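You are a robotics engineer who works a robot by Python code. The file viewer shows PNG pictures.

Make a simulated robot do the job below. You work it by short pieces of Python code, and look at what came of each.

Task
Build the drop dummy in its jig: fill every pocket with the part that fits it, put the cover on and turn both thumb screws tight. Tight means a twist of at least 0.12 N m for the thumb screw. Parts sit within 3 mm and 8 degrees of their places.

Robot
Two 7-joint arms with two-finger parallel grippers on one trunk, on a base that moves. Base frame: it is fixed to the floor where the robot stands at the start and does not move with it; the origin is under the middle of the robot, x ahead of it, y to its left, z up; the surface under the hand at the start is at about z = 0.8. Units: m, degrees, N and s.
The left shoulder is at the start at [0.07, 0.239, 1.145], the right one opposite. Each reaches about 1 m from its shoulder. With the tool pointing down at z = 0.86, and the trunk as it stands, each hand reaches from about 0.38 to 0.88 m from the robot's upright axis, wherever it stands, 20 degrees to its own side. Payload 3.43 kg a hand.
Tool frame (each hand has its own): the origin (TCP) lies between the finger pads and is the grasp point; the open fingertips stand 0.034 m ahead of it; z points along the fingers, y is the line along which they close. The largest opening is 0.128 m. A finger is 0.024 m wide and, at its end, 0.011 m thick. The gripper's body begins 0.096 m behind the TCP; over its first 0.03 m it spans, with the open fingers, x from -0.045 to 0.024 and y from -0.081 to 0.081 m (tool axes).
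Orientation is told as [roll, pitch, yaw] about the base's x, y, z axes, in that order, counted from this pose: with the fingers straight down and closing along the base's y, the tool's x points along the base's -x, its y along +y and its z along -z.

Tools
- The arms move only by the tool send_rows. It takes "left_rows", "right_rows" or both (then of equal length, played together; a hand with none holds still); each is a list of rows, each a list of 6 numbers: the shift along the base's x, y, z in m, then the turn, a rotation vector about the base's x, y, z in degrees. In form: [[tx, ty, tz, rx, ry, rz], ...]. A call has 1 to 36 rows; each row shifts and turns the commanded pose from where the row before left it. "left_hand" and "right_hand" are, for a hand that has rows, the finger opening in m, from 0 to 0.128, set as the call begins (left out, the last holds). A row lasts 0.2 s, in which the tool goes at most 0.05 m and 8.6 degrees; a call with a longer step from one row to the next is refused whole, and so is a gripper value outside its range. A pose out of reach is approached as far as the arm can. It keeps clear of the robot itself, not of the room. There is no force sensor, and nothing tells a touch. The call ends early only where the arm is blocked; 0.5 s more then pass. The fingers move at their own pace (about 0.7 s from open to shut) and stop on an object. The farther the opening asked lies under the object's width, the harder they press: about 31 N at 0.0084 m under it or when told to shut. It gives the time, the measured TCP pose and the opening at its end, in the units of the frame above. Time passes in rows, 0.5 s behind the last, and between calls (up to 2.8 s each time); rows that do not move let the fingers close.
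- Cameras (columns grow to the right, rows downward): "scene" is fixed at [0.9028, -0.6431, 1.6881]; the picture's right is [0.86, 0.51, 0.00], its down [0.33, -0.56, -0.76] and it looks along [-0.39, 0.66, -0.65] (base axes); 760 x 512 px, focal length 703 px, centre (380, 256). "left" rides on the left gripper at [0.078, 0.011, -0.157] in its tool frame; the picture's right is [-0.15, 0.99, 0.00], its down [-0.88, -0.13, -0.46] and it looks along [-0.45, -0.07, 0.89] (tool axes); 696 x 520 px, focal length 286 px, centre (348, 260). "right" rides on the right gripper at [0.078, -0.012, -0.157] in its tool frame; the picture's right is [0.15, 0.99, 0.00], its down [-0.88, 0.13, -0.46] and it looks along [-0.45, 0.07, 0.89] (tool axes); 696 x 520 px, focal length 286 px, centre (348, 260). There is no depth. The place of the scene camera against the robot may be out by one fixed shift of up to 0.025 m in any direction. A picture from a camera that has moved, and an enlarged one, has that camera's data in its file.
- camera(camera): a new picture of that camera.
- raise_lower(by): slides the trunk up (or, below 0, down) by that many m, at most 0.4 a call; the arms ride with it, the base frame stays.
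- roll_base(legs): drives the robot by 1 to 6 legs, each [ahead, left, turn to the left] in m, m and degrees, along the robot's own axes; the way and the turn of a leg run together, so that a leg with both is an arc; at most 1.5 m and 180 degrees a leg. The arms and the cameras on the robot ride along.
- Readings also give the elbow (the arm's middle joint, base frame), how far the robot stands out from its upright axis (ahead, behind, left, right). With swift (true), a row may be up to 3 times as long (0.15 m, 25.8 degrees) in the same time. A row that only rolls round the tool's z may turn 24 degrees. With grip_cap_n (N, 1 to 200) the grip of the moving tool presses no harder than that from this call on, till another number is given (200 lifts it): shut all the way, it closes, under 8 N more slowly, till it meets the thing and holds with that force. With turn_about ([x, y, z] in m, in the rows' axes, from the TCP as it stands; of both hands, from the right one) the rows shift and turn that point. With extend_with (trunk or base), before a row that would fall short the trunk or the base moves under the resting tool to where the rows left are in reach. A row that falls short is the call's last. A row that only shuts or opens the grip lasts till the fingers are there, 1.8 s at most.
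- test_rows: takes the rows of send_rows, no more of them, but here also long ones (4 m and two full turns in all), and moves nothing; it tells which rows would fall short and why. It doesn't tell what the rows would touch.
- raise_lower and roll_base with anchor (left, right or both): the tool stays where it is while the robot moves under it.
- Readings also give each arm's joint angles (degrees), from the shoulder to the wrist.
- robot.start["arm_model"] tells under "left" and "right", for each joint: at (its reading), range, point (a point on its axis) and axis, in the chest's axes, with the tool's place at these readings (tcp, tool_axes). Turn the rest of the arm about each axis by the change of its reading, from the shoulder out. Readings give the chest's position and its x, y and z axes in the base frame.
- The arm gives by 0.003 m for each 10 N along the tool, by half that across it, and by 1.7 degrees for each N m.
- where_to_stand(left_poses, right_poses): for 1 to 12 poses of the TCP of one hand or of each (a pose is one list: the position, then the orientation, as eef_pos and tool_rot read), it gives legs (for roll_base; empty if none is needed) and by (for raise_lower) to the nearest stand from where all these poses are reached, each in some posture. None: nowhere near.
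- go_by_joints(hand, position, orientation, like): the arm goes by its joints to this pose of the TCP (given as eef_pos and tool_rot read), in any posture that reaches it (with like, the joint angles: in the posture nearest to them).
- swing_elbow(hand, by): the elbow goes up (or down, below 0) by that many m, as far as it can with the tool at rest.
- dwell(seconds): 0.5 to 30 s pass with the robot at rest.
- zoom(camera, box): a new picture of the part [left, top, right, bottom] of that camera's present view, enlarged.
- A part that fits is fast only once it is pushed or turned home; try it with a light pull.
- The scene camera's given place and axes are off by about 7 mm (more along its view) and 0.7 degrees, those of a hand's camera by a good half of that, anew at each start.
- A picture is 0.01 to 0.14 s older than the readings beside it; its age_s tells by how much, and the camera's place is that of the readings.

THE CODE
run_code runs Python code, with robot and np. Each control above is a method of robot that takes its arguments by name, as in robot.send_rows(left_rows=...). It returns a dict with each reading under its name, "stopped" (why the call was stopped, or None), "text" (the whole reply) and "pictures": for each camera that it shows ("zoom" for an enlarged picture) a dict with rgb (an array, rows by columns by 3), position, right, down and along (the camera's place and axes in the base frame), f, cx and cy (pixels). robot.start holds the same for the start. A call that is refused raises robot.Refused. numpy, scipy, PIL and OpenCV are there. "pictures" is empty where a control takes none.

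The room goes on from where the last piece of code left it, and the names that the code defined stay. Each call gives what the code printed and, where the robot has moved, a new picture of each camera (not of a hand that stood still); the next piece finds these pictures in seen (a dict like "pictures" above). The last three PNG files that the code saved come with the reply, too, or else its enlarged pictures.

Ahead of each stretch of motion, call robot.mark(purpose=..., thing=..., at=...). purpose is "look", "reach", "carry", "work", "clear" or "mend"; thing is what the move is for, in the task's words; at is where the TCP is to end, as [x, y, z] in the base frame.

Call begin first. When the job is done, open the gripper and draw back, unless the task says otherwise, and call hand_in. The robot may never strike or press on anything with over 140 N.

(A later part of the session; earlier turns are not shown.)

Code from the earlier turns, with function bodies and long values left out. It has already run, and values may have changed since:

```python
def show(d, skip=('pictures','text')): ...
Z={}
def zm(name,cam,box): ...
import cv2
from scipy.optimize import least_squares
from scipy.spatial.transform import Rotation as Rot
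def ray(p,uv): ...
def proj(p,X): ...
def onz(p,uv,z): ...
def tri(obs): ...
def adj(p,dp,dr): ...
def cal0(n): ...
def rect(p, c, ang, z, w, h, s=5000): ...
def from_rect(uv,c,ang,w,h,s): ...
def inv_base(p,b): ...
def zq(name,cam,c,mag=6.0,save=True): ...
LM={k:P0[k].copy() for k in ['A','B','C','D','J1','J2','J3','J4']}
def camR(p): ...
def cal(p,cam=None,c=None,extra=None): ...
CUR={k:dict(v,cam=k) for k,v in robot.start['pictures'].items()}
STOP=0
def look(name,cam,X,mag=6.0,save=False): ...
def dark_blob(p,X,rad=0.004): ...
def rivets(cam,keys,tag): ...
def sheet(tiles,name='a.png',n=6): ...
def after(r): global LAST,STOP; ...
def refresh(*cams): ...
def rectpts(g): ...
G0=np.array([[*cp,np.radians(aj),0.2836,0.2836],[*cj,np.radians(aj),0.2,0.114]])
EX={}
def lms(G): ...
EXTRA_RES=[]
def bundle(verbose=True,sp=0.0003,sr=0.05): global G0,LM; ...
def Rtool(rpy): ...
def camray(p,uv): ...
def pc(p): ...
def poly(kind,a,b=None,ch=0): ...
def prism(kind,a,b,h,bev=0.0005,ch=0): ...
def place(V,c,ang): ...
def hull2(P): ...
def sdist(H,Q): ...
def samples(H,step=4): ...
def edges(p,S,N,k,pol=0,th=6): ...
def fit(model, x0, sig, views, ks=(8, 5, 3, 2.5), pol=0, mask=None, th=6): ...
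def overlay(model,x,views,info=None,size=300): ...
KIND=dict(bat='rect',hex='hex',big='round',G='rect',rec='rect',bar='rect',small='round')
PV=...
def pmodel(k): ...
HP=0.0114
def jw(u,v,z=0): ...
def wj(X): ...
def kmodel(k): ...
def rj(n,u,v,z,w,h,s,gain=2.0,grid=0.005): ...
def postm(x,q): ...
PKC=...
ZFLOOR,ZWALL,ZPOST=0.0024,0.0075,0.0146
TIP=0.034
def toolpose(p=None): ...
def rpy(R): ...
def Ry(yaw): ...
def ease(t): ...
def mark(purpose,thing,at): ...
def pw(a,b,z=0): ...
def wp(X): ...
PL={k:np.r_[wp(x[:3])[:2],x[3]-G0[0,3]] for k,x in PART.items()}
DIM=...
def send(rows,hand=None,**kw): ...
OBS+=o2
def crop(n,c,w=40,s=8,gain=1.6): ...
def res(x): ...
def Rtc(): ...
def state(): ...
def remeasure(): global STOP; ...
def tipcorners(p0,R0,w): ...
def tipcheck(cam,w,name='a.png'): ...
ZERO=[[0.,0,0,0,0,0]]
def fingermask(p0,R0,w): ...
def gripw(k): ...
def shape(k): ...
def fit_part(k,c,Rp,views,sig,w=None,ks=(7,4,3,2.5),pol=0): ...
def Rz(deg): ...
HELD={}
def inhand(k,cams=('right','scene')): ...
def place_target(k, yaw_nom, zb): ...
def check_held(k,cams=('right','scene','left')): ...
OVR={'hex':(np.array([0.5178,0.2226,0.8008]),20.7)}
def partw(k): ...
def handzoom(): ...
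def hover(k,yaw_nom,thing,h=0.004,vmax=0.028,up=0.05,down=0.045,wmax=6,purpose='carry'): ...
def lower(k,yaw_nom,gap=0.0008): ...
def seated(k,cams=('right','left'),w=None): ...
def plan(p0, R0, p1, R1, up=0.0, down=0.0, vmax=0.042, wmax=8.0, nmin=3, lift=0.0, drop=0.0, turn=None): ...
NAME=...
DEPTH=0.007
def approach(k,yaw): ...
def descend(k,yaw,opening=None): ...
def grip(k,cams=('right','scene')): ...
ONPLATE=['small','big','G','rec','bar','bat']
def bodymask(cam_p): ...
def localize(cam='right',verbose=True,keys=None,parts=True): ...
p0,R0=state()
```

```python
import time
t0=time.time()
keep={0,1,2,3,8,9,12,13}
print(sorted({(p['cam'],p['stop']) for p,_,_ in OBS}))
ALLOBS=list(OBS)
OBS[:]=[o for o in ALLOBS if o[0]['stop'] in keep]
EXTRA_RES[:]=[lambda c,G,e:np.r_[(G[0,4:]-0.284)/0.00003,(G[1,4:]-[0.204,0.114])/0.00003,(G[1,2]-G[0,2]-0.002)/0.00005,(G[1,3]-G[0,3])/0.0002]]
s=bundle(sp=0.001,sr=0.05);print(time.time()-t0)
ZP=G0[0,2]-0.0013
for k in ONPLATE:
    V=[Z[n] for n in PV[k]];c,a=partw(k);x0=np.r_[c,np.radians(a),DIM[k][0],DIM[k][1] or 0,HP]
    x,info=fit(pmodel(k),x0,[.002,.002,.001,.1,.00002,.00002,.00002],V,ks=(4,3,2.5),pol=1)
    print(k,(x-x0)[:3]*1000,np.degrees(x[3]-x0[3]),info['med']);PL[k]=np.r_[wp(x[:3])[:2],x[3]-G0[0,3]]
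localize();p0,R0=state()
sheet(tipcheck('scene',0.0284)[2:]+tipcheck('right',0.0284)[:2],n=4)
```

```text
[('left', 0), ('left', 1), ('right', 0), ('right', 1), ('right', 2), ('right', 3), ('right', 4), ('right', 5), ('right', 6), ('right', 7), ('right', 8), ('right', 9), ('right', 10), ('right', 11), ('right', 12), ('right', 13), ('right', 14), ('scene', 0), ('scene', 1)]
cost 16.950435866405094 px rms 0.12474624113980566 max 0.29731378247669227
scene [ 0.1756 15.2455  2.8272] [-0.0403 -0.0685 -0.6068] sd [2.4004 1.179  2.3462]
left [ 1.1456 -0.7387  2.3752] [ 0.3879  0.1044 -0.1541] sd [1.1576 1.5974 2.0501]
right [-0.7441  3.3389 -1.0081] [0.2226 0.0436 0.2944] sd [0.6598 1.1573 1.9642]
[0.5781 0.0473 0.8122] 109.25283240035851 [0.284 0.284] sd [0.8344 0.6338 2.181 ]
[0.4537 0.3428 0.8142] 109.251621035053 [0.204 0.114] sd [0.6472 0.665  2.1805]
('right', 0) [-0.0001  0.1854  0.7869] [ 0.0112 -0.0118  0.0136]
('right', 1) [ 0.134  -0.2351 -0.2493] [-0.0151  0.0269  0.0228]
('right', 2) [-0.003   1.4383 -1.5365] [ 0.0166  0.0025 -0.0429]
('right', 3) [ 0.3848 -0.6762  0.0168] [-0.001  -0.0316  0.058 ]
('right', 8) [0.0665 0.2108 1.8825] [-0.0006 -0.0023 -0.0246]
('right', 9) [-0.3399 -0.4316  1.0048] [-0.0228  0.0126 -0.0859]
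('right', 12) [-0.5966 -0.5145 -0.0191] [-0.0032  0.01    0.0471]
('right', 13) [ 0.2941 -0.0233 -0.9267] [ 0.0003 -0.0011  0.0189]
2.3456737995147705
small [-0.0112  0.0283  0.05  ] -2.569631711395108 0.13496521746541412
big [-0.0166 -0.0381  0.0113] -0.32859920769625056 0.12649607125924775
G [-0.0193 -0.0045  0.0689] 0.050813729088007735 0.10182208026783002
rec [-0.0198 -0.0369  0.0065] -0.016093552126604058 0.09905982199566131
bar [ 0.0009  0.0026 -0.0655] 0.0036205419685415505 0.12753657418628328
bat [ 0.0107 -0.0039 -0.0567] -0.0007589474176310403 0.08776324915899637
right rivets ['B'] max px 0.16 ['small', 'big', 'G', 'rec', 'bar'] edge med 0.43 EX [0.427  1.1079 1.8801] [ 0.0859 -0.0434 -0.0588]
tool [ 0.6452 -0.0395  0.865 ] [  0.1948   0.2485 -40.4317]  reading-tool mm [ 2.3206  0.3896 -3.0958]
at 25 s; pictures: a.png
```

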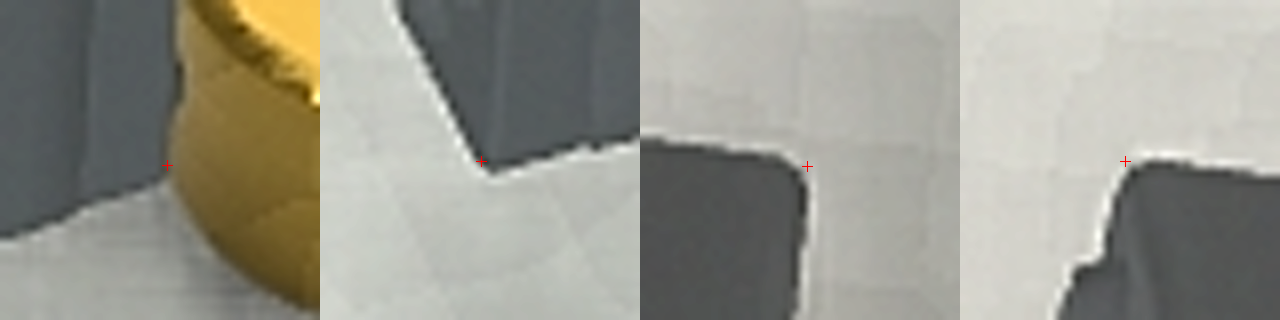

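```python
OVR.clear()
if descend('small',-40.7):
    ONPLATE.remove('small');grip('small')
```

```text
part seen off by mm [ 0.4867 -0.3107] deg 4.139119537395477e-08 0.3483684930905855
{'t': 26.2, 'stopped': None, 'right_eef_pos': [0.6448, -0.038, 0.8456], 'right_tool_rot': [0.0, -0.1, -40.9], 'right_width': 0.0281, 'right_joint angles': [81.4, 60.3, -87.0, 99.7, -95.3, 86.1, -80.3]}
right rivets ['B'] max px 0.19 ['small', 'big', 'G', 'rec', 'bar'] edge med 0.41 EX [-0.14   -0.2038  1.4886] [ 0.0911 -0.1522  0.0246]
tool [ 0.6436 -0.0395  0.8501] [  0.0187  -0.2202 -40.9328]  reading-tool mm [ 1.2125  1.547  -4.499 ]
err mm [-0.6479  0.4846  0.7793] yaw -0.23276878737838302 depth 6.220664464871767
{'t': 26.8, 'stopped': None, 'right_eef_pos': [0.6449, -0.0384, 0.8454], 'right_tool_rot': [0.0, -0.1, -40.9], 'right_width': 0.0146, 'right_joint angles': [81.3, 60.3, -87.0, 99.6, -95.3, 86.2, -80.3]}
right rivets ['B'] max px 0.30 ['big', 'G', 'rec', 'bar'] edge med 0.59 EX [-0.1458 -0.1521  1.1328] [ 0.0963 -0.1234  0.0185]
tool [ 0.6435 -0.0398  0.8494] [ -0.044   -0.1555 -40.9434]  reading-tool mm [ 1.3658  1.4206 -4.0441]
moved mm [-0.0521 -0.2909  0.0274] deg 7.56103442956776e-07 med 0.23144365924182508 59 | in tool [-0.7147  0.076  38.4991] bottom under tips 4.499071697502487
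at 27 s; pictures: scene, right, b.png
```

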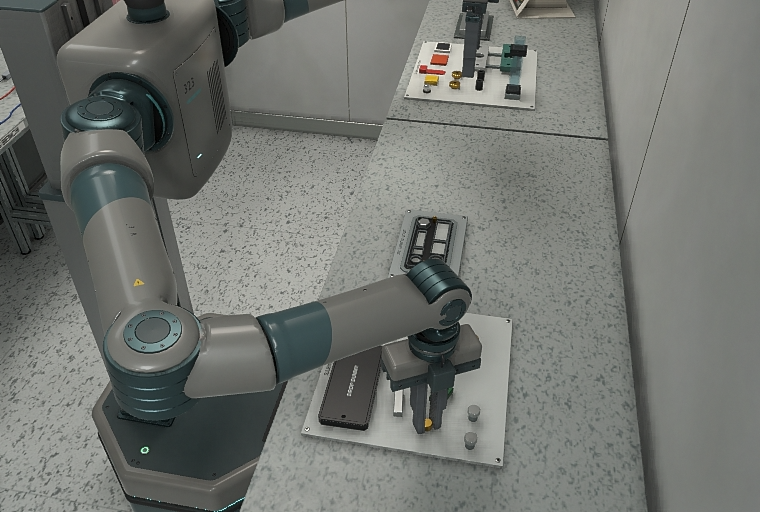

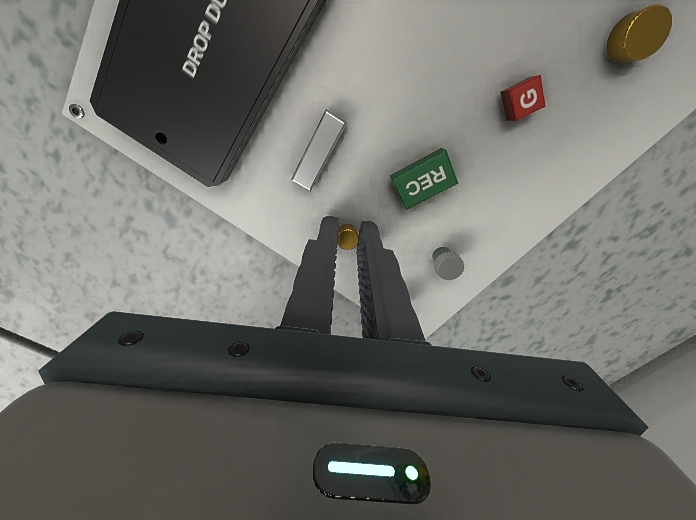

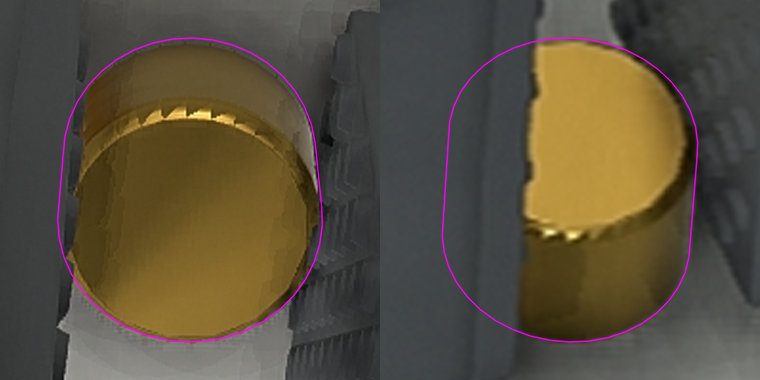

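```python
def hover(k,yaw_nom,h=0.004,vmax=0.030,wmax=6):
    p0,R0=toolpose();p1,R1=place_target(k,yaw_nom,ZWALL+h)
    mark('carry',NAME[k],place_target(k,yaw_nom,ZFLOOR+0.0015)[0])
    r=send(plan(p0,R0,p1,R1,up=0.035,down=0.035,lift=0.01,drop=0.008,vmax=vmax,wmax=wmax));localize();p,R=state();print('err mm',(p-p1)*1000,'yaw',rpy(R)[2]-rpy(R1)[2])
def refit_held(k,cams=('right','left'),apply=True):
    p0,R0=toolpose();c=p0+R0@HELD['t'];Rp=R0@HELD['R']
    V=[look(f'{cam[0]}{STOP}_held',cam,c+[0,0,.004]) for cam in cams]
    c2,R2,x,info,t=fit_part(k,c,Rp,V,[.0006,.0006,.0006,1e-4,1e-4,.006 if KIND[k]!='round' else 1e-4],w=LAST['right_width'],ks=(5,3.5,2.5),pol=0)
    print('held refit mm',R0.T@x[:3]*1000,'deg',np.degrees(x[5]),'med',info['med'],info['n'])
    if apply: HELD.update(t=R0.T@(c2-p0),R=R0.T@R2)
    return t
hover('small',-40.7)
sheet(check_held('small'),'a.png',3)
```

```text
{'t': 31.2, 'stopped': None, 'right_eef_pos': [0.4553, 0.2837, 0.8614], 'right_tool_rot': [0.0, 0.2, -40.6], 'right_width': 0.0146, 'right_joint angles': [83.4, 23.1, -89.1, 111.7, -96.4, 90.5, -31.7]}
right rivets ['A', 'J2', 'J3'] max px 0.20 []  EX [ 0.3691 -0.4374 -0.4108] [ 0.0285 -0.0067 -0.1085]
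tool [0.453  0.2842 0.8647] [ -0.0743   0.1248 -40.453 ]  reading-tool mm [ 2.307  -0.4829 -3.317 ]
err mm [-0.6489  0.1071  0.4961] yaw 0.24700120011405602
part in jig mm [-55.6359  19.6602  11.9946] pocket [-56.  19.] ang -3.4781523843800155
at 31 s; pictures: scene, right, a.png
```

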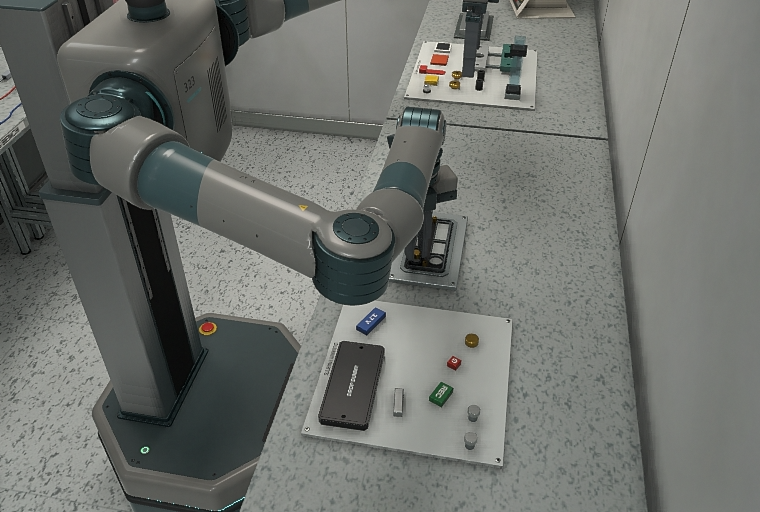

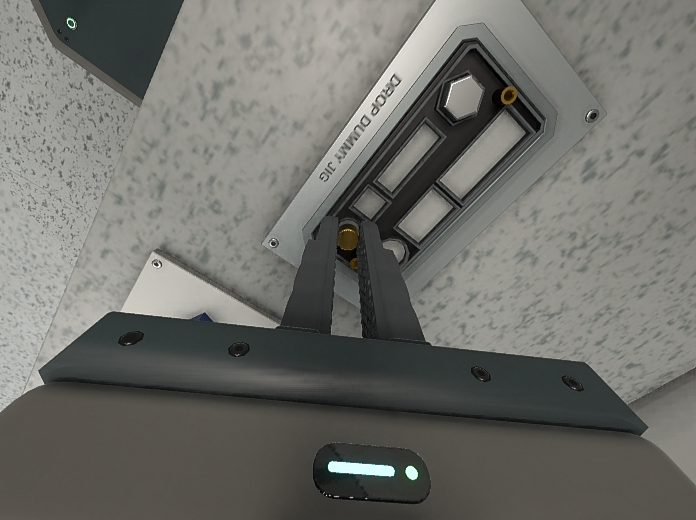

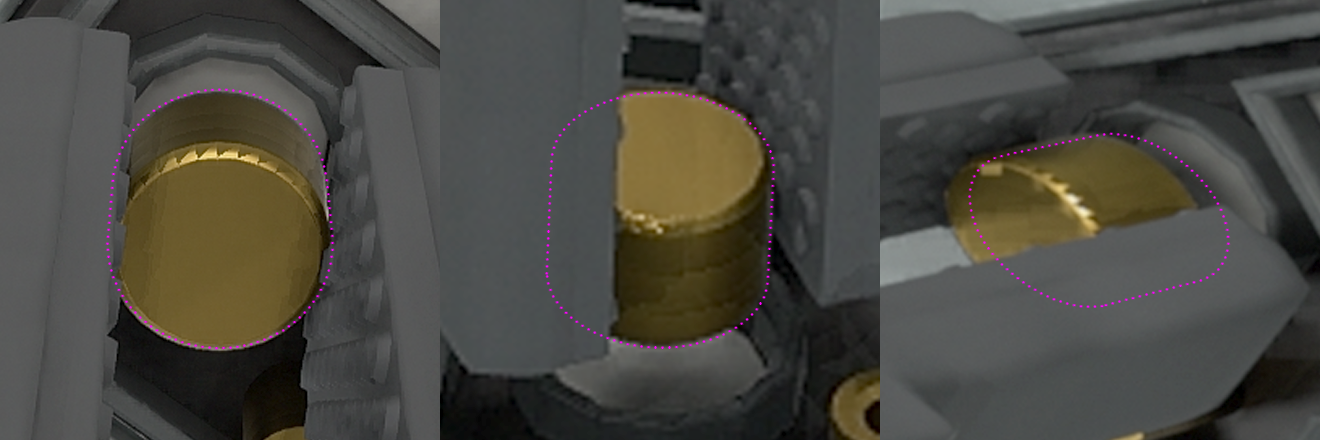

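```python
localize('left')
t=refit_held('small',('right','scene','left'));sheet(t,'b.png',3)
lower('small',-40.7)
localize('left')
sheet(check_held('small'),'a.png',3)
```

```text
left rivets ['C', 'J1', 'J2', 'J3', 'J4'] max px 0.34 []  EX [-0.1102  3.1479  0.3301] [-0.0526  0.0276 -0.0711]
held refit mm [-0.1043 -0.0713 -0.2562] deg 1.0419211770824445e-06 med 0.12342645003040914 97
{'t': 32.6, 'stopped': None, 'right_eef_pos': [0.4562, 0.2844, 0.8529], 'right_tool_rot': [-0.1, 0.1, -41.0], 'right_width': 0.0146, 'right_joint angles': [82.8, 23.0, -89.5, 111.2, -97.1, 90.1, -31.6]}
right rivets ['A', 'J2', 'J3'] max px 0.18 []  EX [-1.8207 -0.6785  0.0659] [-0.0515  0.023  -0.0167]
tool [0.4542 0.2838 0.857 ] [ -0.1232   0.094  -40.957 ]  reading-tool mm [ 1.9936  0.5925 -4.1241]
zb 0.004057169012391301 err mm [ 0.5971 -0.3903  0.5022] yaw -0.25702605730513284 tips over wall 1.302219092067576
left rivets ['C', 'J1', 'J2', 'J3', 'J4'] max px 0.31 []  EX [-0.247   3.0482  0.5238] [-0.0438  0.0335 -0.0644]
part in jig mm [-56.5536  18.6707   4.5582] pocket [-56.  19.] ang -3.982162996840345
at 33 s; pictures: scene, right, b.png, a.png
```

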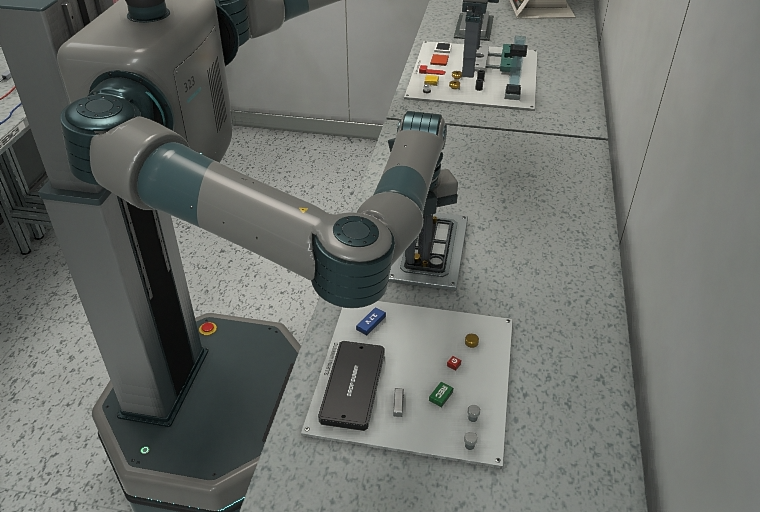

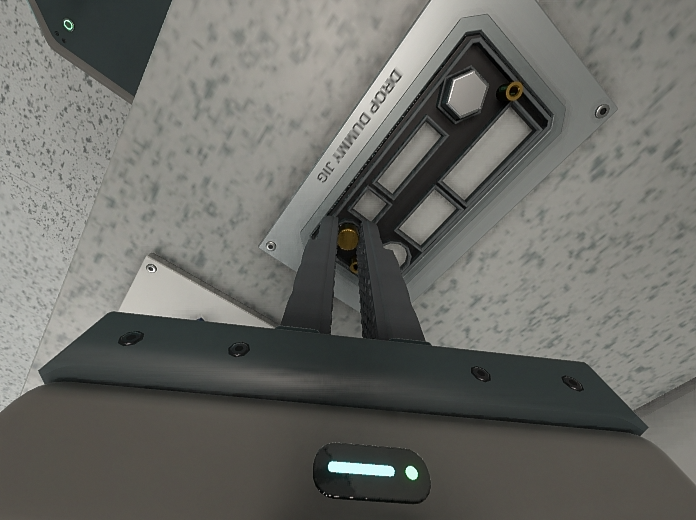

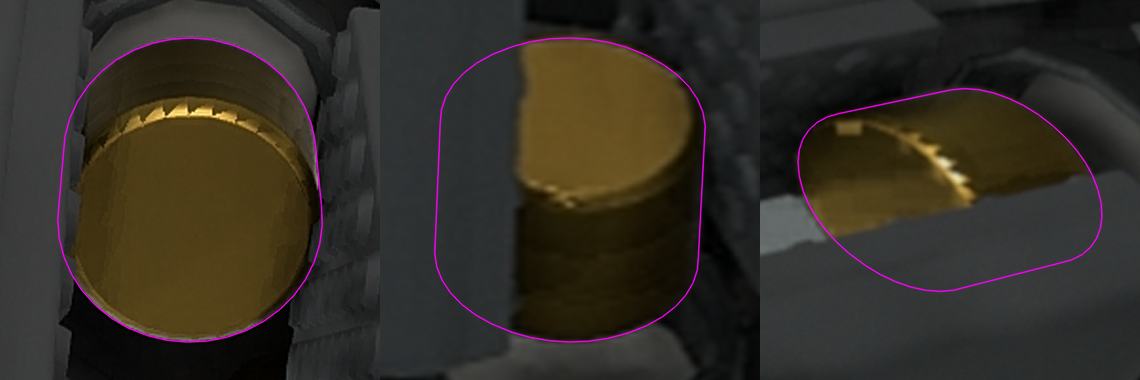

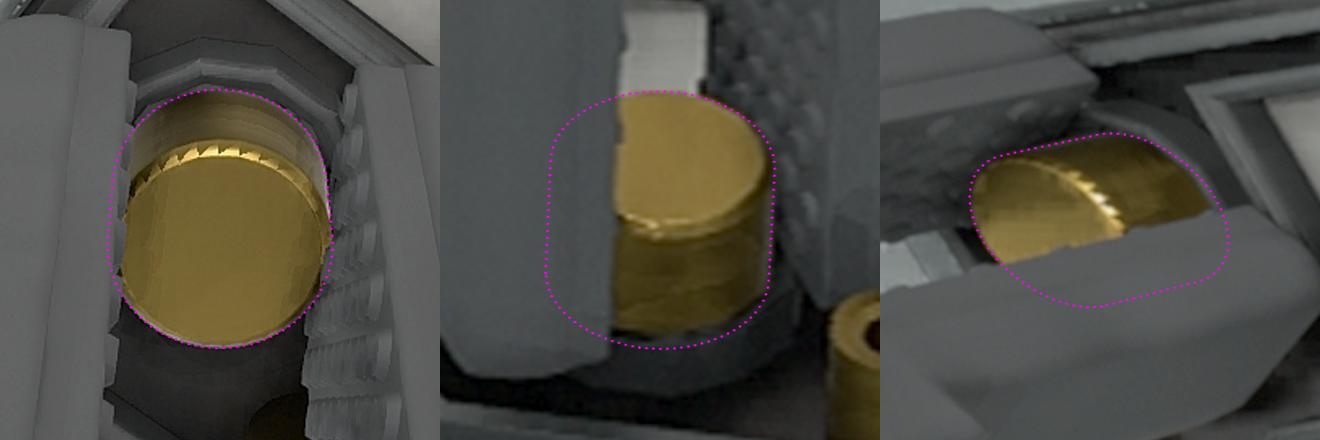

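```python
def release(k,w):
    p0,R0=toolpose();mark('clear',NAME[k],p0)
    send(ZERO,hand=w);localize();state();localize('left',verbose=False)
    sheet(seated(k,('right','scene','left')),'a.png',3)
release('small',0.023)
```

```text
{'t': 33.2, 'stopped': None, 'right_eef_pos': [0.4566, 0.2848, 0.8536], 'right_tool_rot': [-0.1, 0.1, -41.0], 'right_width': 0.0226, 'right_joint angles': [82.8, 23.1, -89.5, 111.2, -97.1, 90.1, -31.6]}
right rivets ['A', 'J2', 'J3'] max px 0.15 []  EX [-1.7842 -0.5781 -0.2363] [-0.0492  0.0227 -0.0209]
tool [0.4546 0.2833 0.8568] [ -0.1567   0.0887 -40.9704]  reading-tool mm [ 2.0145  1.4836 -3.2228]
at 33 s; pictures: scene, right, a.png
```

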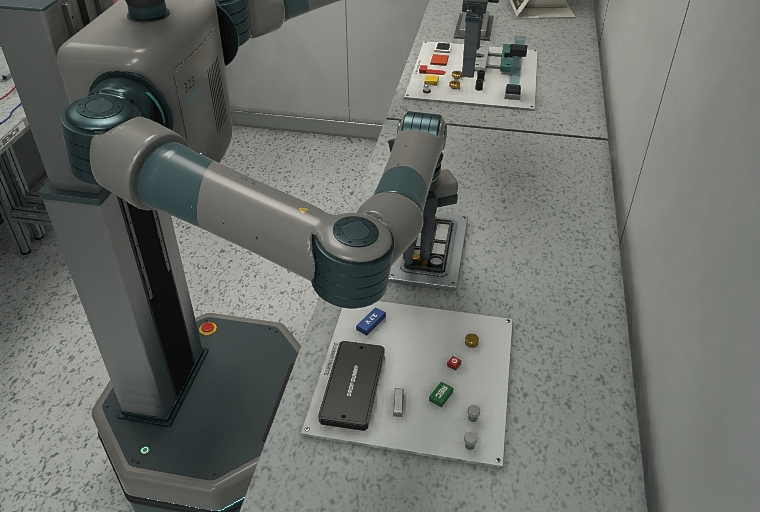

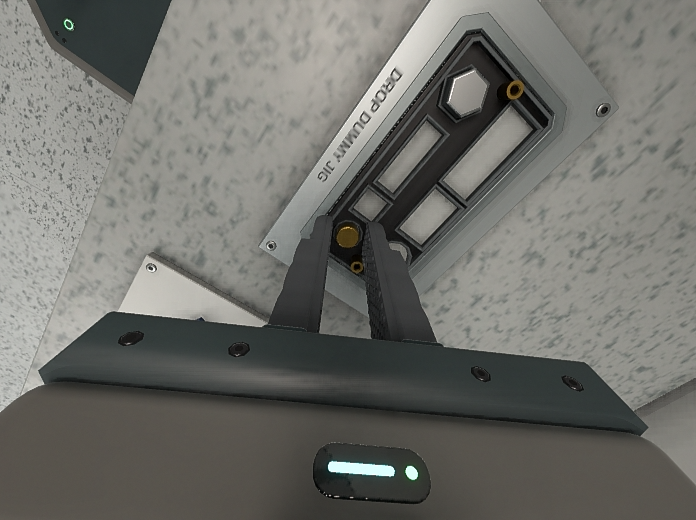

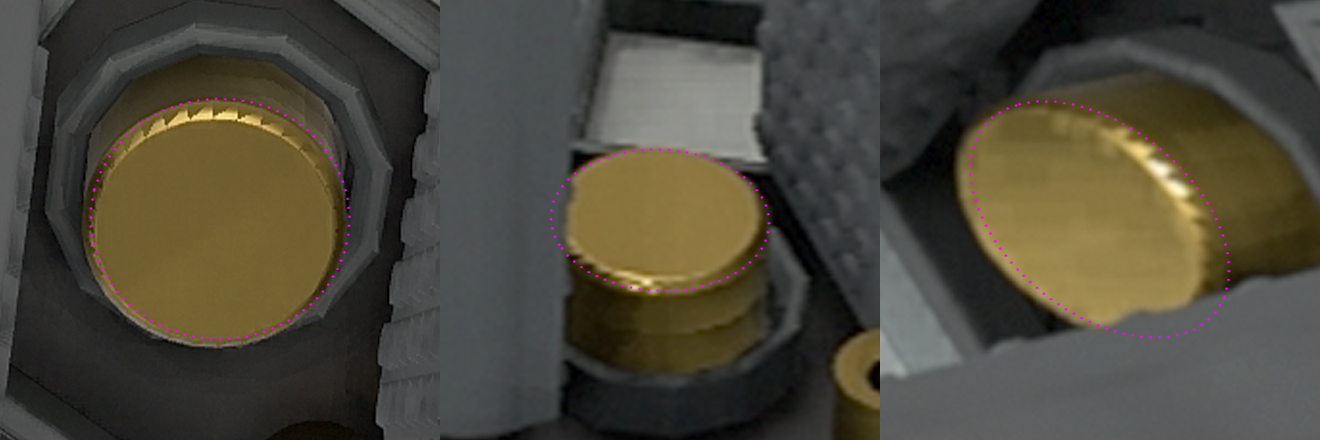

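```python
def approach(k,yaw,opening=None,off=(0,0,0)):
    c,a=partw(k);p0,R0=toolpose();p1=c+[0,0,HP+0.010+TIP]+off
    mark('reach',NAME[k],c+[0,0,HP-DEPTH+TIP]+off)
    rows=plan(p0,R0,p1,Ry(yaw),up=0.045,down=0.055,lift=0.014,drop=0.004)
    t=robot.test_rows(right_rows=rows)['text']
    if 'every row' not in t: print(t);return False
    send(rows,hand=opening);localize();p,R=state();print('err mm',(p-p1)*1000,'yaw',rpy(R)[2]-yaw);return True
def descend(k,yaw,opening=None,off=(0,0,0)):
    c,a=partw(k);p0,R0=toolpose();p1=c+[0,0,HP-DEPTH+TIP]+off
    V=[look(f'r{STOP}_part','right',c+[0,0,.006])]
    c2,R2,x,info,t=fit_part(k,c,Rz(a),V,[.002,.002,.00005,1e-4,1e-4,.03 if KIND[k]!='round' else 1e-4],w=LAST['right_width'],pol=1)
    print('part seen off by mm',x[:2]*1000,'deg',np.degrees(x[5]),info['med'])
    if np.linalg.norm(x[:2])>0.001: sheet(t,'c.png',1);return False
    send(plan(p0,R0,p1,Ry(yaw),vmax=0.012),hand=opening);localize();p,R=state();print('err mm',(p-p1)*1000,'yaw',rpy(R)[2]-yaw,'depth',(c[2]+HP-p[2]+TIP)*1000);return True
DEPTH=0.0072
if approach('big',-74.7,opening=0.034) and descend('big',-74.7):
    ONPLATE.remove('big');grip('big')
```

```text
{'t': 35.6, 'stopped': None, 'right_eef_pos': [0.633, 0.1504, 0.8627], 'right_tool_rot': [0.1, -0.2, -74.6], 'right_width': 0.0337, 'right_joint angles': [83.1, 39.0, -86.1, 94.6, -95.8, 90.0, -30.7]}
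right rivets ['C'] max px 0.06 ['big', 'G', 'bat'] edge med 0.42 EX [-0.2117 -1.7786 -0.1784] [ 0.0354 -0.0668 -0.0539]
tool [0.6314 0.1496 0.8668] [  0.1173  -0.3116 -74.5403]  reading-tool mm [ 1.6417  0.8121 -4.0786]
err mm [-0.0747  0.077   0.459 ] yaw 0.15969647674512544
part seen off by mm [ 0.255  -0.4118] deg -3.207006742947904e-06 0.31859447190629364
{'t': 36.8, 'stopped': None, 'right_eef_pos': [0.6317, 0.1501, 0.8449], 'right_tool_rot': [-0.1, 0.1, -75.0], 'right_width': 0.0337, 'right_joint angles': [81.5, 38.9, -86.4, 94.0, -96.7, 88.5, -30.7]}
right rivets ['C'] max px 0.11 ['big', 'bat'] edge med 0.50 EX [-1.5097 -0.1148  0.3481] [ 0.0599 -0.056  -0.0175]
tool [0.6314 0.1501 0.8488] [ -0.1811   0.1671 -75.0001]  reading-tool mm [ 0.317  -0.0208 -3.9007]
err mm [-0.05    0.6098 -0.3189] yaw -0.30005830625049157 depth 7.518929139321368
{'t': 37.6, 'stopped': None, 'right_eef_pos': [0.6317, 0.1502, 0.8447], 'right_tool_rot': [-0.2, 0.0, -75.0], 'right_width': 0.0219, 'right_joint angles': [81.5, 38.9, -86.4, 93.9, -96.6, 88.5, -30.7]}
right rivets ['C'] max px 0.07 ['bat'] edge med 0.37 EX [-1.4226 -0.1829  0.0289] [ 0.0985 -0.0225 -0.0245]
tool [0.6314 0.1503 0.8483] [ -0.2753   0.1706 -75.0034]  reading-tool mm [ 0.2792 -0.0969 -3.5614]
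moved mm [ 0.0604  0.1958 -0.0303] deg 1.5652859021351127e-06 med 0.3266870278042695 143 | in tool [-0.7001  0.0969 37.3701] bottom under tips 3.3701043073270167
at 38 s; pictures: scene, right, b.png
```

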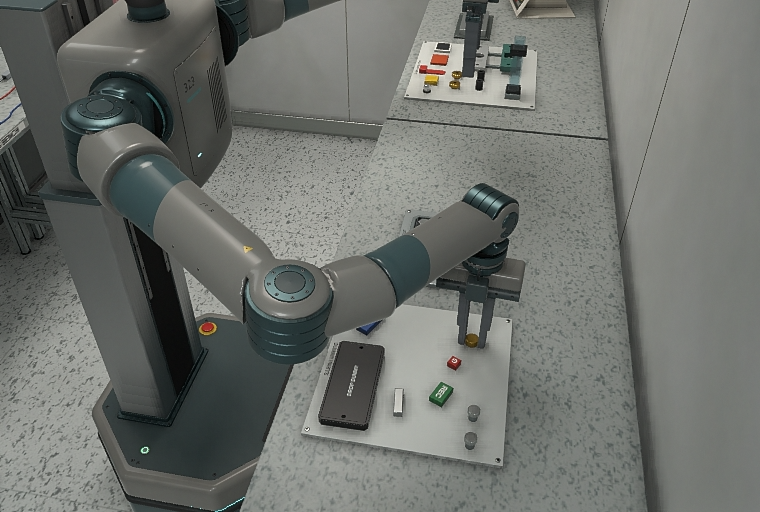

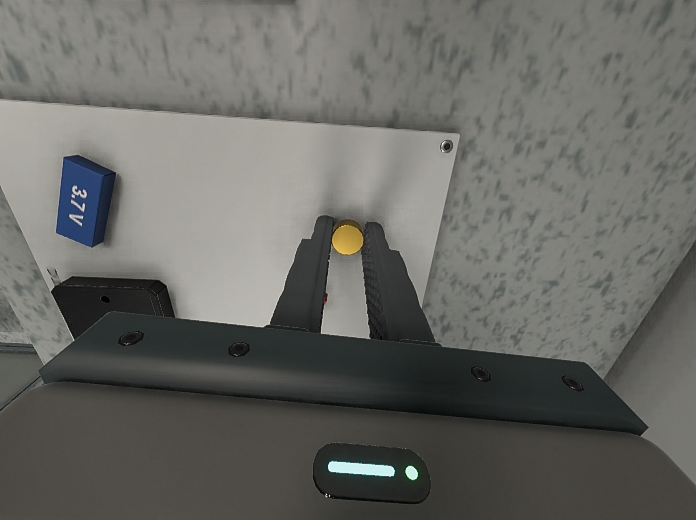

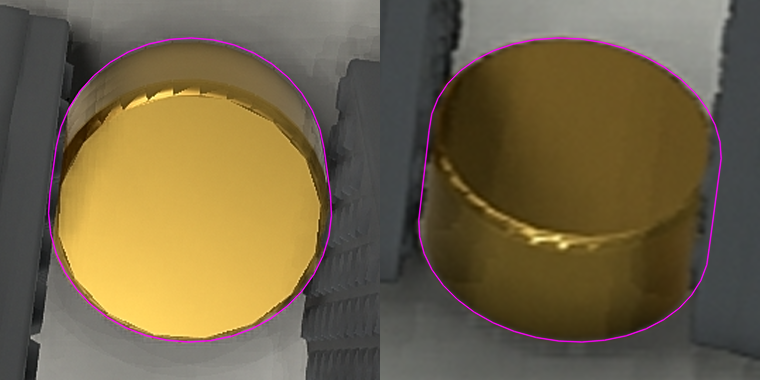

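```python
hover('big',-74.7)
localize('left',verbose=False)
t=refit_held('big',('right','scene','left'))
sheet(check_held('big'),'a.png',3)
```

```text
{'t': 40.3, 'stopped': None, 'right_eef_pos': [0.4893, 0.3016, 0.8594], 'right_tool_rot': [0.3, 0.0, -74.6], 'right_width': 0.0219, 'right_joint angles': [82.7, 21.5, -87.5, 104.3, -97.1, 91.3, -3.5]}
right rivets ['J2'] max px 0.01 []  EX [ 0.3224 -0.6151  0.3839] [-0.005  -0.0016  0.0017]
tool [0.4887 0.3009 0.8645] [  0.2016   0.0322 -74.6365]  reading-tool mm [ 0.5598  0.666  -5.0899]
err mm [ 0.5587 -0.6327  1.398 ] yaw 0.06354813334665721
held refit mm [-0.2792 -0.0457  0.2359] deg 5.728647005488528e-06 med 0.26469609243918407 192
part in jig mm [-52.0448 -19.3886  12.662 ] pocket [-51. -19.] ang -0.8223300240393465
at 40 s; pictures: scene, right, a.png
```

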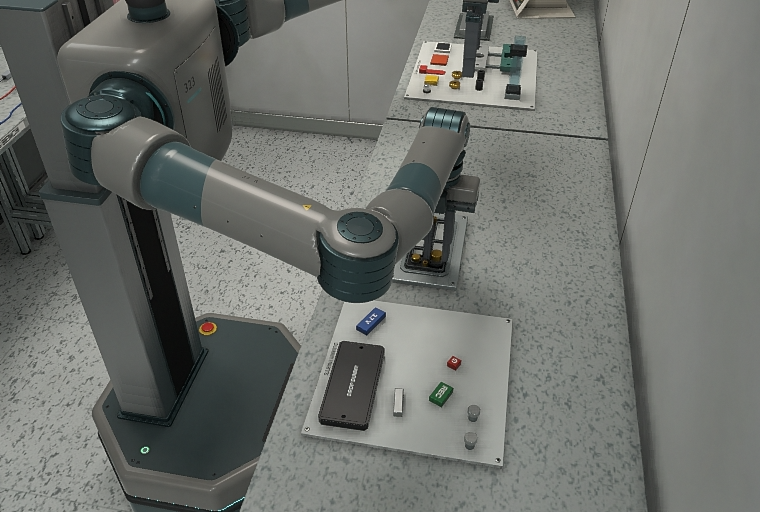

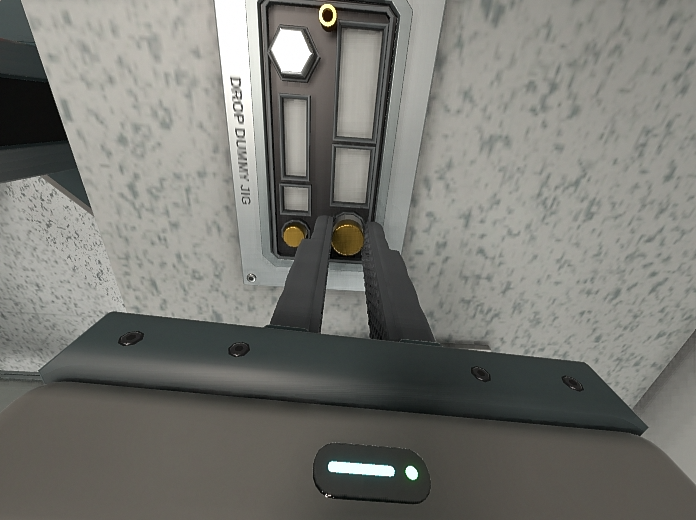

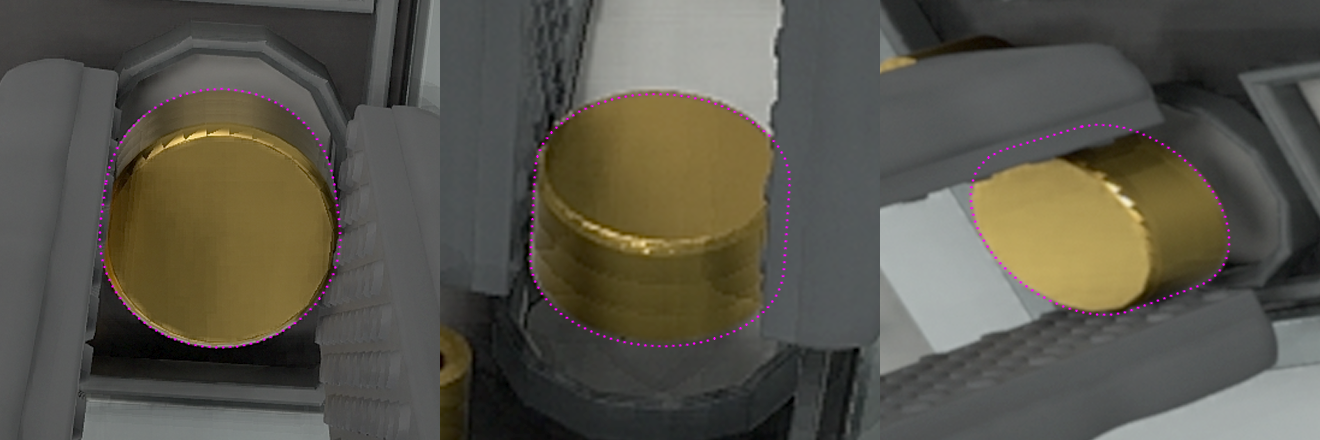

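```python
EMPTY=['G','rec','bar','bat'];POSTS=True;MORE=[]
def landmarks():
    L=[]
    for k in ONPLATE:
        c,a=partw(k);V=place(shape(k),c,np.radians(a))
        L.append((k,c+[0,0,.006],(lambda q,V=V:[hull2(proj(q,V))]),1))
    for k in EMPTY:
        P=poly('rect',*DIM[k]);V=place(np.c_[P,np.zeros(4)],jw(*PKC[k],0.0025),G0[1,3])
        P=poly('rect',DIM[k][0]+0.0012,DIM[k][1]+0.0012);V2=place(np.c_[P,np.zeros(4)],jw(*PKC[k],0.0064),G0[1,3])
        L.append(('p'+k,jw(*PKC[k],0.0025),(lambda q,V=V,V2=V2:[hull2(proj(q,V)),hull2(proj(q,V2))]),-1))
    if POSTS:
        for u in(-.07,.07): L.append(('post',jw(u,0,ZPOST),(lambda q,u=u:postm([u,0,ZPOST,.0046],q)[0]),-1))
    return L+MORE
def localize(cam='right',verbose=True,keys=None,force=False,show=None):
    obs=[];q=cal(CUR[cam])
    for k in keys or LM:
        if (LM[k]-q['position'])@q['along']<0.05: continue
        uv=proj(q,LM[k])
        if not(6<uv[0]<690 and 6<uv[1]<(315+(uv[0]-100)*0.1 if cam=='right' else 320)): continue
        p=look(f'{cam[0]}{STOP}_{k}',cam,LM[k]);b=dark_blob(p,LM[k])
        if b is None: continue
        qq=cal(p);sc=qq['f']/((LM[k]-qq['position'])@qq['along']);err=np.linalg.norm(b[0]-proj(qq,LM[k]))/sc
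        if 0.0028<b[1]<0.0048 and err<0.005: obs.append((p,k,b[0]))
    PVs=[]
    if (len(obs)<2 or force) and cam=='right':
        for k,c,fn,pol in landmarks():
            uv=proj(q,c)
            if 10<uv[0]<686 and 10<uv[1]<290 and (c-q['position'])@q['along']>0.05: PVs.append((look(f'r{STOP}_lm{k}',cam,c),fn,pol,k))
    e=np.zeros(6);E=[np.zeros((0,2))]*len(PVs)
    for kk in ((0,20,12,7,4,3,2.5) if PVs else (0,)):
        if kk:
            EX[(cam,STOP)]=e;p0,R0=toolpose();fm=fingermask(p0,R0,LAST['right_width']);E=[]
            for p,fn,pol,k in PVs:
                qq=cal(p,extra=e);grp=fn(qq);pts=[]
                for i,H in enumerate(grp):
                    S,N=samples(H,6);ok=fm(qq,S)&bodymask(p)(qq,S)
                    for j,H2 in enumerate(grp):
                        if j!=i: ok&=sdist(H2,S)<0
                    pts.append(edges(p,S[ok],N[ok],kk,pol,10))
                E.append(np.vstack(pts))
        def res(e):
            r=[(proj(cal(p,extra=e),LM[k])-uv)/0.4 for p,k,uv in obs]
            for (p,fn,pol,k),ee in zip(PVs,E):
                if len(ee): r.append(np.max([sdist(H,ee) for H in fn(cal(p,extra=e))],0)/2.5)
            return np.concatenate(r+[e[:3]/0.0015,e[3:]/np.radians(0.03 if PVs else 0.05)])
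        s=least_squares(lambda d:res(d*1e-3),e*1e3,loss='soft_l1',f_scale=1.0 if PVs else 2,max_nfev=20);e=s.x*1e-3
    EX[(cam,STOP)]=e.copy()
    m=np.abs(s.fun[:2*len(obs)]).max()*0.4 if obs else -1
    if verbose: print(cam,'rivets',[k for _,k,_ in obs],'max px %.2f'%m,[k for *_,k in PVs],('edge med %.2f'%(2.5*np.median(np.abs(s.fun[2*len(obs):-6]))) if PVs else ''),'EX',e[:3]*1000,np.degrees(e[3:]))
    if show and PVs: sheet([overlay(lambda x,q,fn=fn:[fn(q)],0,[p],size=260)[0] for p,fn,pol,k in PVs],show,5)
    return obs
localize(show='b.png');state()
HELD['t']=np.array([-0.0007,0.0001,0.03737])
t=refit_held('big',('right','scene','left'))
sheet(check_held('big'),'a.png',3)
```

```text
right rivets ['J2'] max px 1.95 ['pG', 'prec', 'pbar', 'pbat', 'post', 'post'] edge med 0.49 EX [ 0.3005 -0.4375  0.3239] [-0.0055  0.0044 -0.0741]
tool [0.4886 0.3011 0.8644] [  0.1957   0.0333 -74.7122]  reading-tool mm [ 0.6891  0.5312 -5.0273]
held refit mm [-0.2044 -0.059   0.0421] deg 1.624008963281817e-05 med 0.18282696905310658 197
part in jig mm [-51.7988 -19.3002  12.7931] pocket [-51. -19.] ang -0.8980665577308927
at 40 s; pictures: b.png, a.png
```

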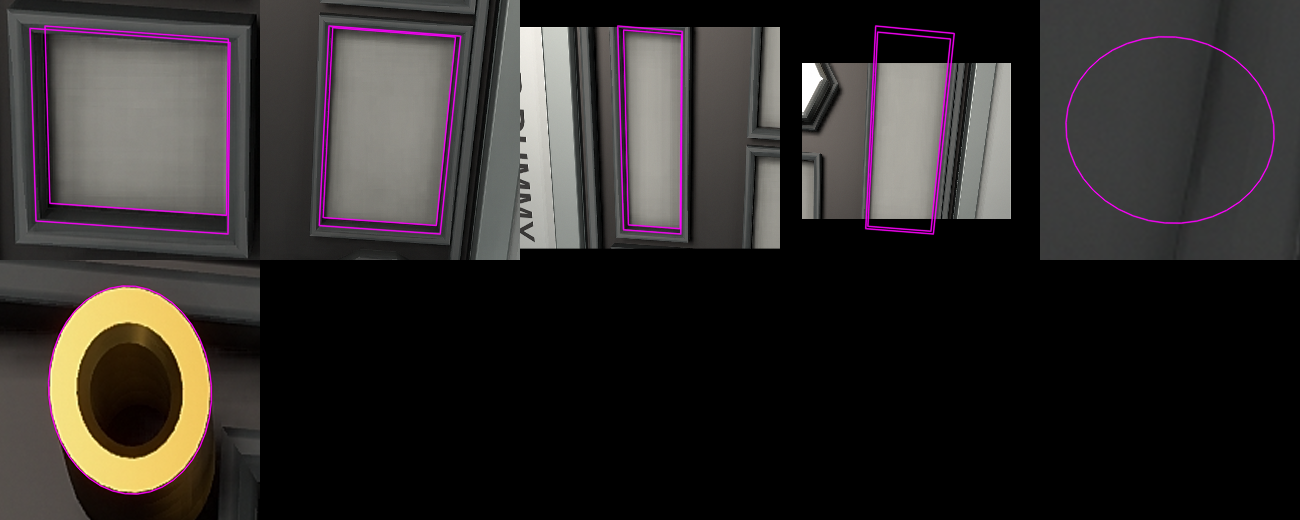

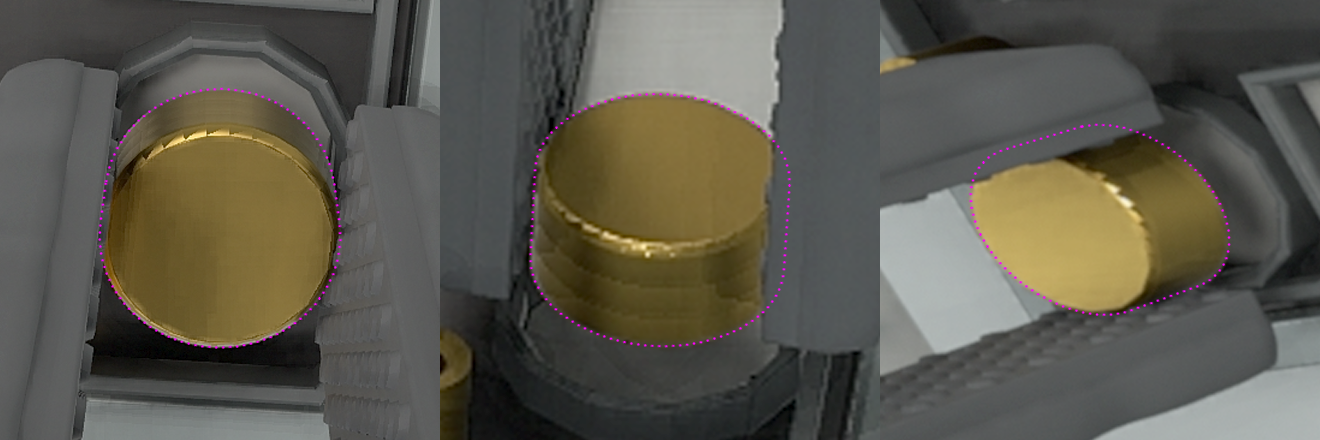

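```python
lower('big',-74.7,gap=0.0006)
localize('left',verbose=False)
sheet(check_held('big'),'a.png',3)
```

```text
{'t': 41.5, 'stopped': None, 'right_eef_pos': [0.4881, 0.3008, 0.8535], 'right_tool_rot': [0.2, 0.0, -74.6], 'right_width': 0.0219, 'right_joint angles': [82.2, 21.4, -87.9, 104.1, -97.7, 90.9, -3.6]}
right rivets ['J2'] max px 1.33 ['pG', 'prec', 'pbar', 'pbat', 'post', 'post'] edge med 0.53 EX [ 0.1224 -0.9916  0.7785] [-0.0057  0.0042 -0.0656]
tool [0.4879 0.3017 0.8569] [  0.1781   0.0201 -74.6573]  reading-tool mm [ 0.2348 -0.8989 -3.3961]
zb 0.004687882469596064 err mm [-0.3163 -0.0796  0.5742] yaw 0.04266373520638922 tips over wall 1.1742399585242327
part in jig mm [-50.9658 -18.7927   5.2621] pocket [-51. -19.] ang -0.8431160046238692
at 42 s; pictures: scene, right, a.png
```

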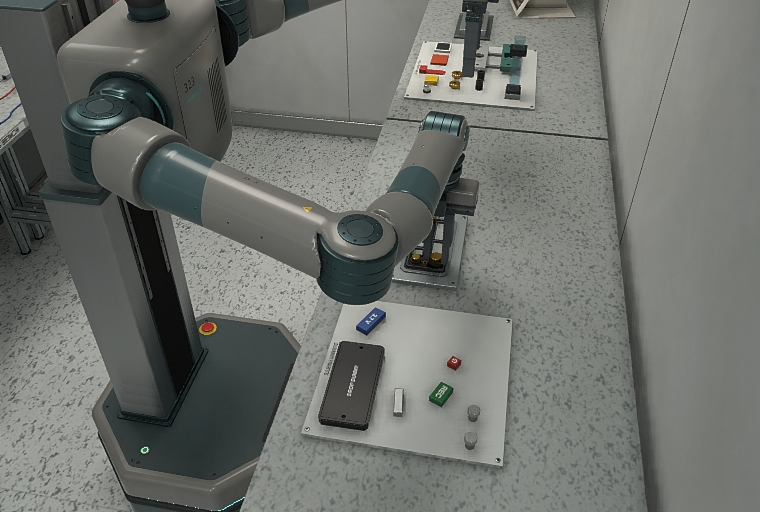

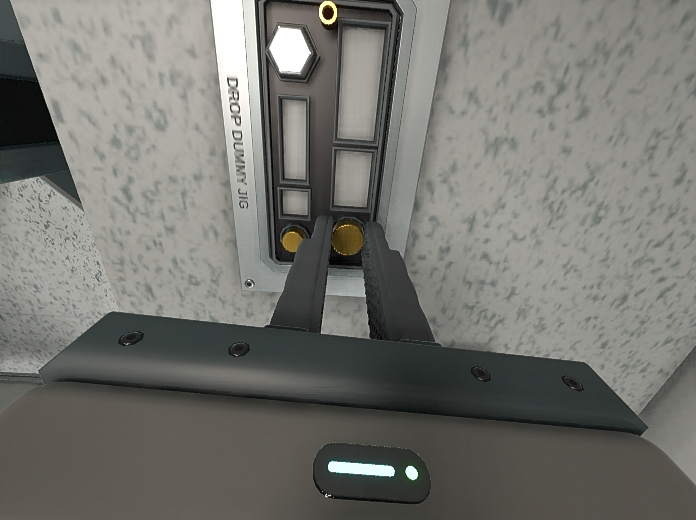

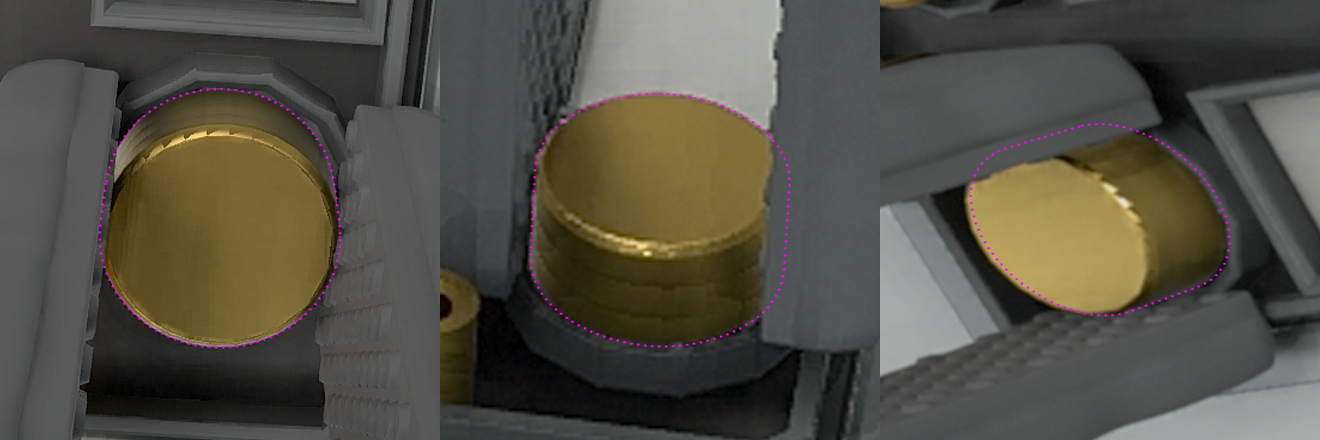

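```python
release('big',0.028)
```

```text
{'t': 42.1, 'stopped': None, 'right_eef_pos': [0.4881, 0.3025, 0.8525], 'right_tool_rot': [0.2, -0.1, -74.6], 'right_width': 0.0274, 'right_joint angles': [82.2, 21.2, -88.0, 104.0, -97.7, 91.0, -3.5]}
right rivets ['J2'] max px 2.25 ['pG', 'prec', 'pbar', 'pbat', 'post', 'post'] edge med 0.46 EX [ 0.1428 -0.4814 -0.1995] [ 0.0671 -0.0061  0.0176]
tool [0.4867 0.3019 0.8564] [  0.1588  -0.1034 -74.5592]  reading-tool mm [ 1.3575  0.5636 -3.8845]
at 42 s; pictures: scene, right, a.png
```

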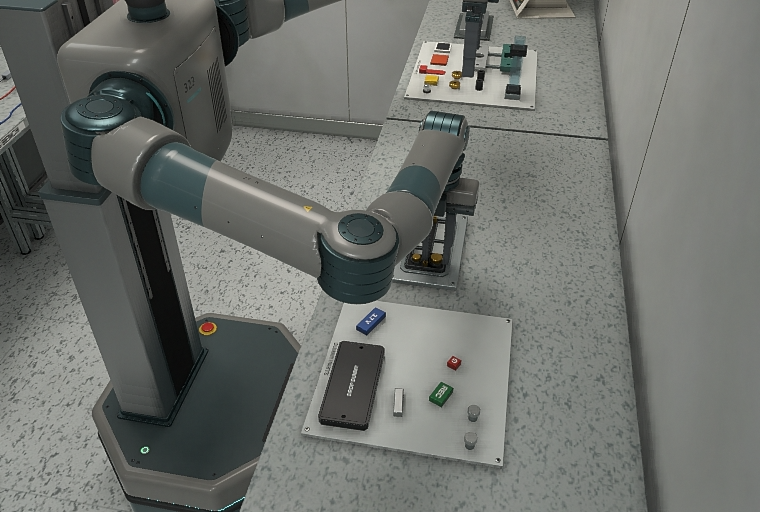

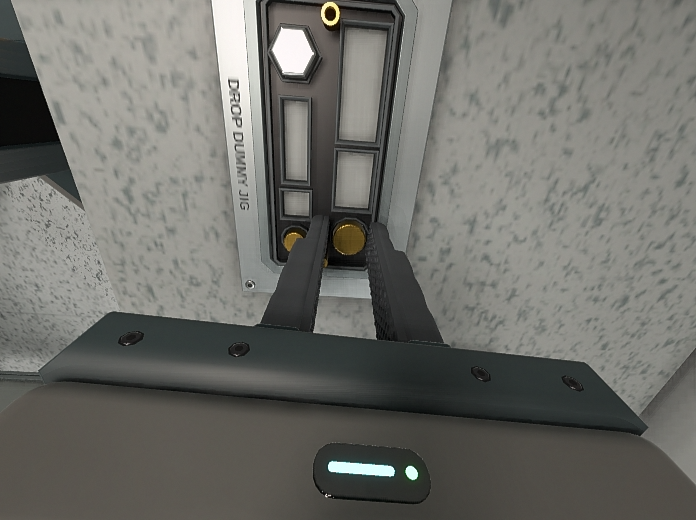

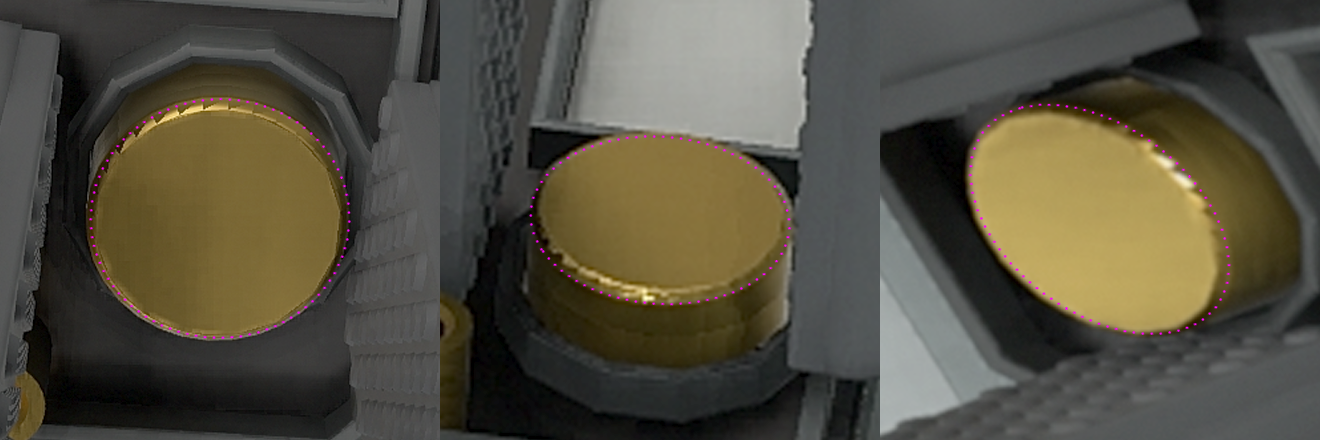

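```python
DEPTH=0.0068
yaw=partw('G')[1]-180
if approach('G',yaw) and descend('G',yaw):
    ONPLATE.remove('G');grip('G')
```

```text
{'t': 45.2, 'stopped': None, 'right_eef_pos': [0.6306, 0.0889, 0.8626], 'right_tool_rot': [0.1, 0.2, -96.6], 'right_width': 0.0275, 'right_joint angles': [83.6, 46.9, -86.6, 99.3, -94.7, 89.2, -11.8]}
right rivets ['A'] max px 0.80 ['G', 'bat'] edge med 0.33 EX [-0.0217 -0.6869  1.1248] [-0.0081 -0.061   0.0124]
tool [0.6291 0.0883 0.8657] [ -0.1234   0.1141 -96.5789]  reading-tool mm [ 1.5311  0.5991 -3.0574]
err mm [ 1.7928 -1.1018 -0.6622] yaw 0.11955878100363293
part seen off by mm [ 0.0421 -0.7339] deg -0.24196661492180835 0.17625255638922965
{'t': 46.3, 'stopped': None, 'right_eef_pos': [0.6284, 0.0915, 0.8449], 'right_tool_rot': [0.1, 0.2, -96.5], 'right_width': 0.0275, 'right_joint angles': [82.1, 46.6, -87.0, 99.3, -95.9, 87.9, -11.4]}
right rivets [] max px -1.00 ['G', 'bat'] edge med 0.39 EX [-0.269  -0.297   0.6269] [ 0.004  -0.0329 -0.0561]
tool [0.6263 0.0904 0.8495] [ -0.0472   0.0409 -96.4941]  reading-tool mm [ 2.0823  1.1225 -4.5727]
err mm [-0.9585  0.9748 -0.0469] yaw 0.20436618284890073 depth 6.846928563457672
{'t': 46.8, 'stopped': None, 'right_eef_pos': [0.6284, 0.0916, 0.8448], 'right_tool_rot': [0.0, 0.2, -96.5], 'right_width': 0.0163, 'right_joint angles': [82.1, 46.5, -87.0, 99.3, -95.9, 88.0, -11.4]}
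right rivets [] max px -1.00 ['bat'] edge med 0.13 EX [0.1582 0.55   0.4936] [ 0.0017 -0.0007  0.0003]
tool [0.6267 0.0912 0.8493] [ -0.1305  -0.0079 -96.4392]  reading-tool mm [ 1.7186  0.3769 -4.4891]
moved mm [-0.8093 -0.0968  0.0586] deg 1.6647288205669128 med 0.22592997596362174 91 | in tool [-1.9239  0.0891 38.311 ] bottom under tips 4.311001331773902
held yaw in tool -1.405447798412408
at 47 s; pictures: scene, right, b.png
```

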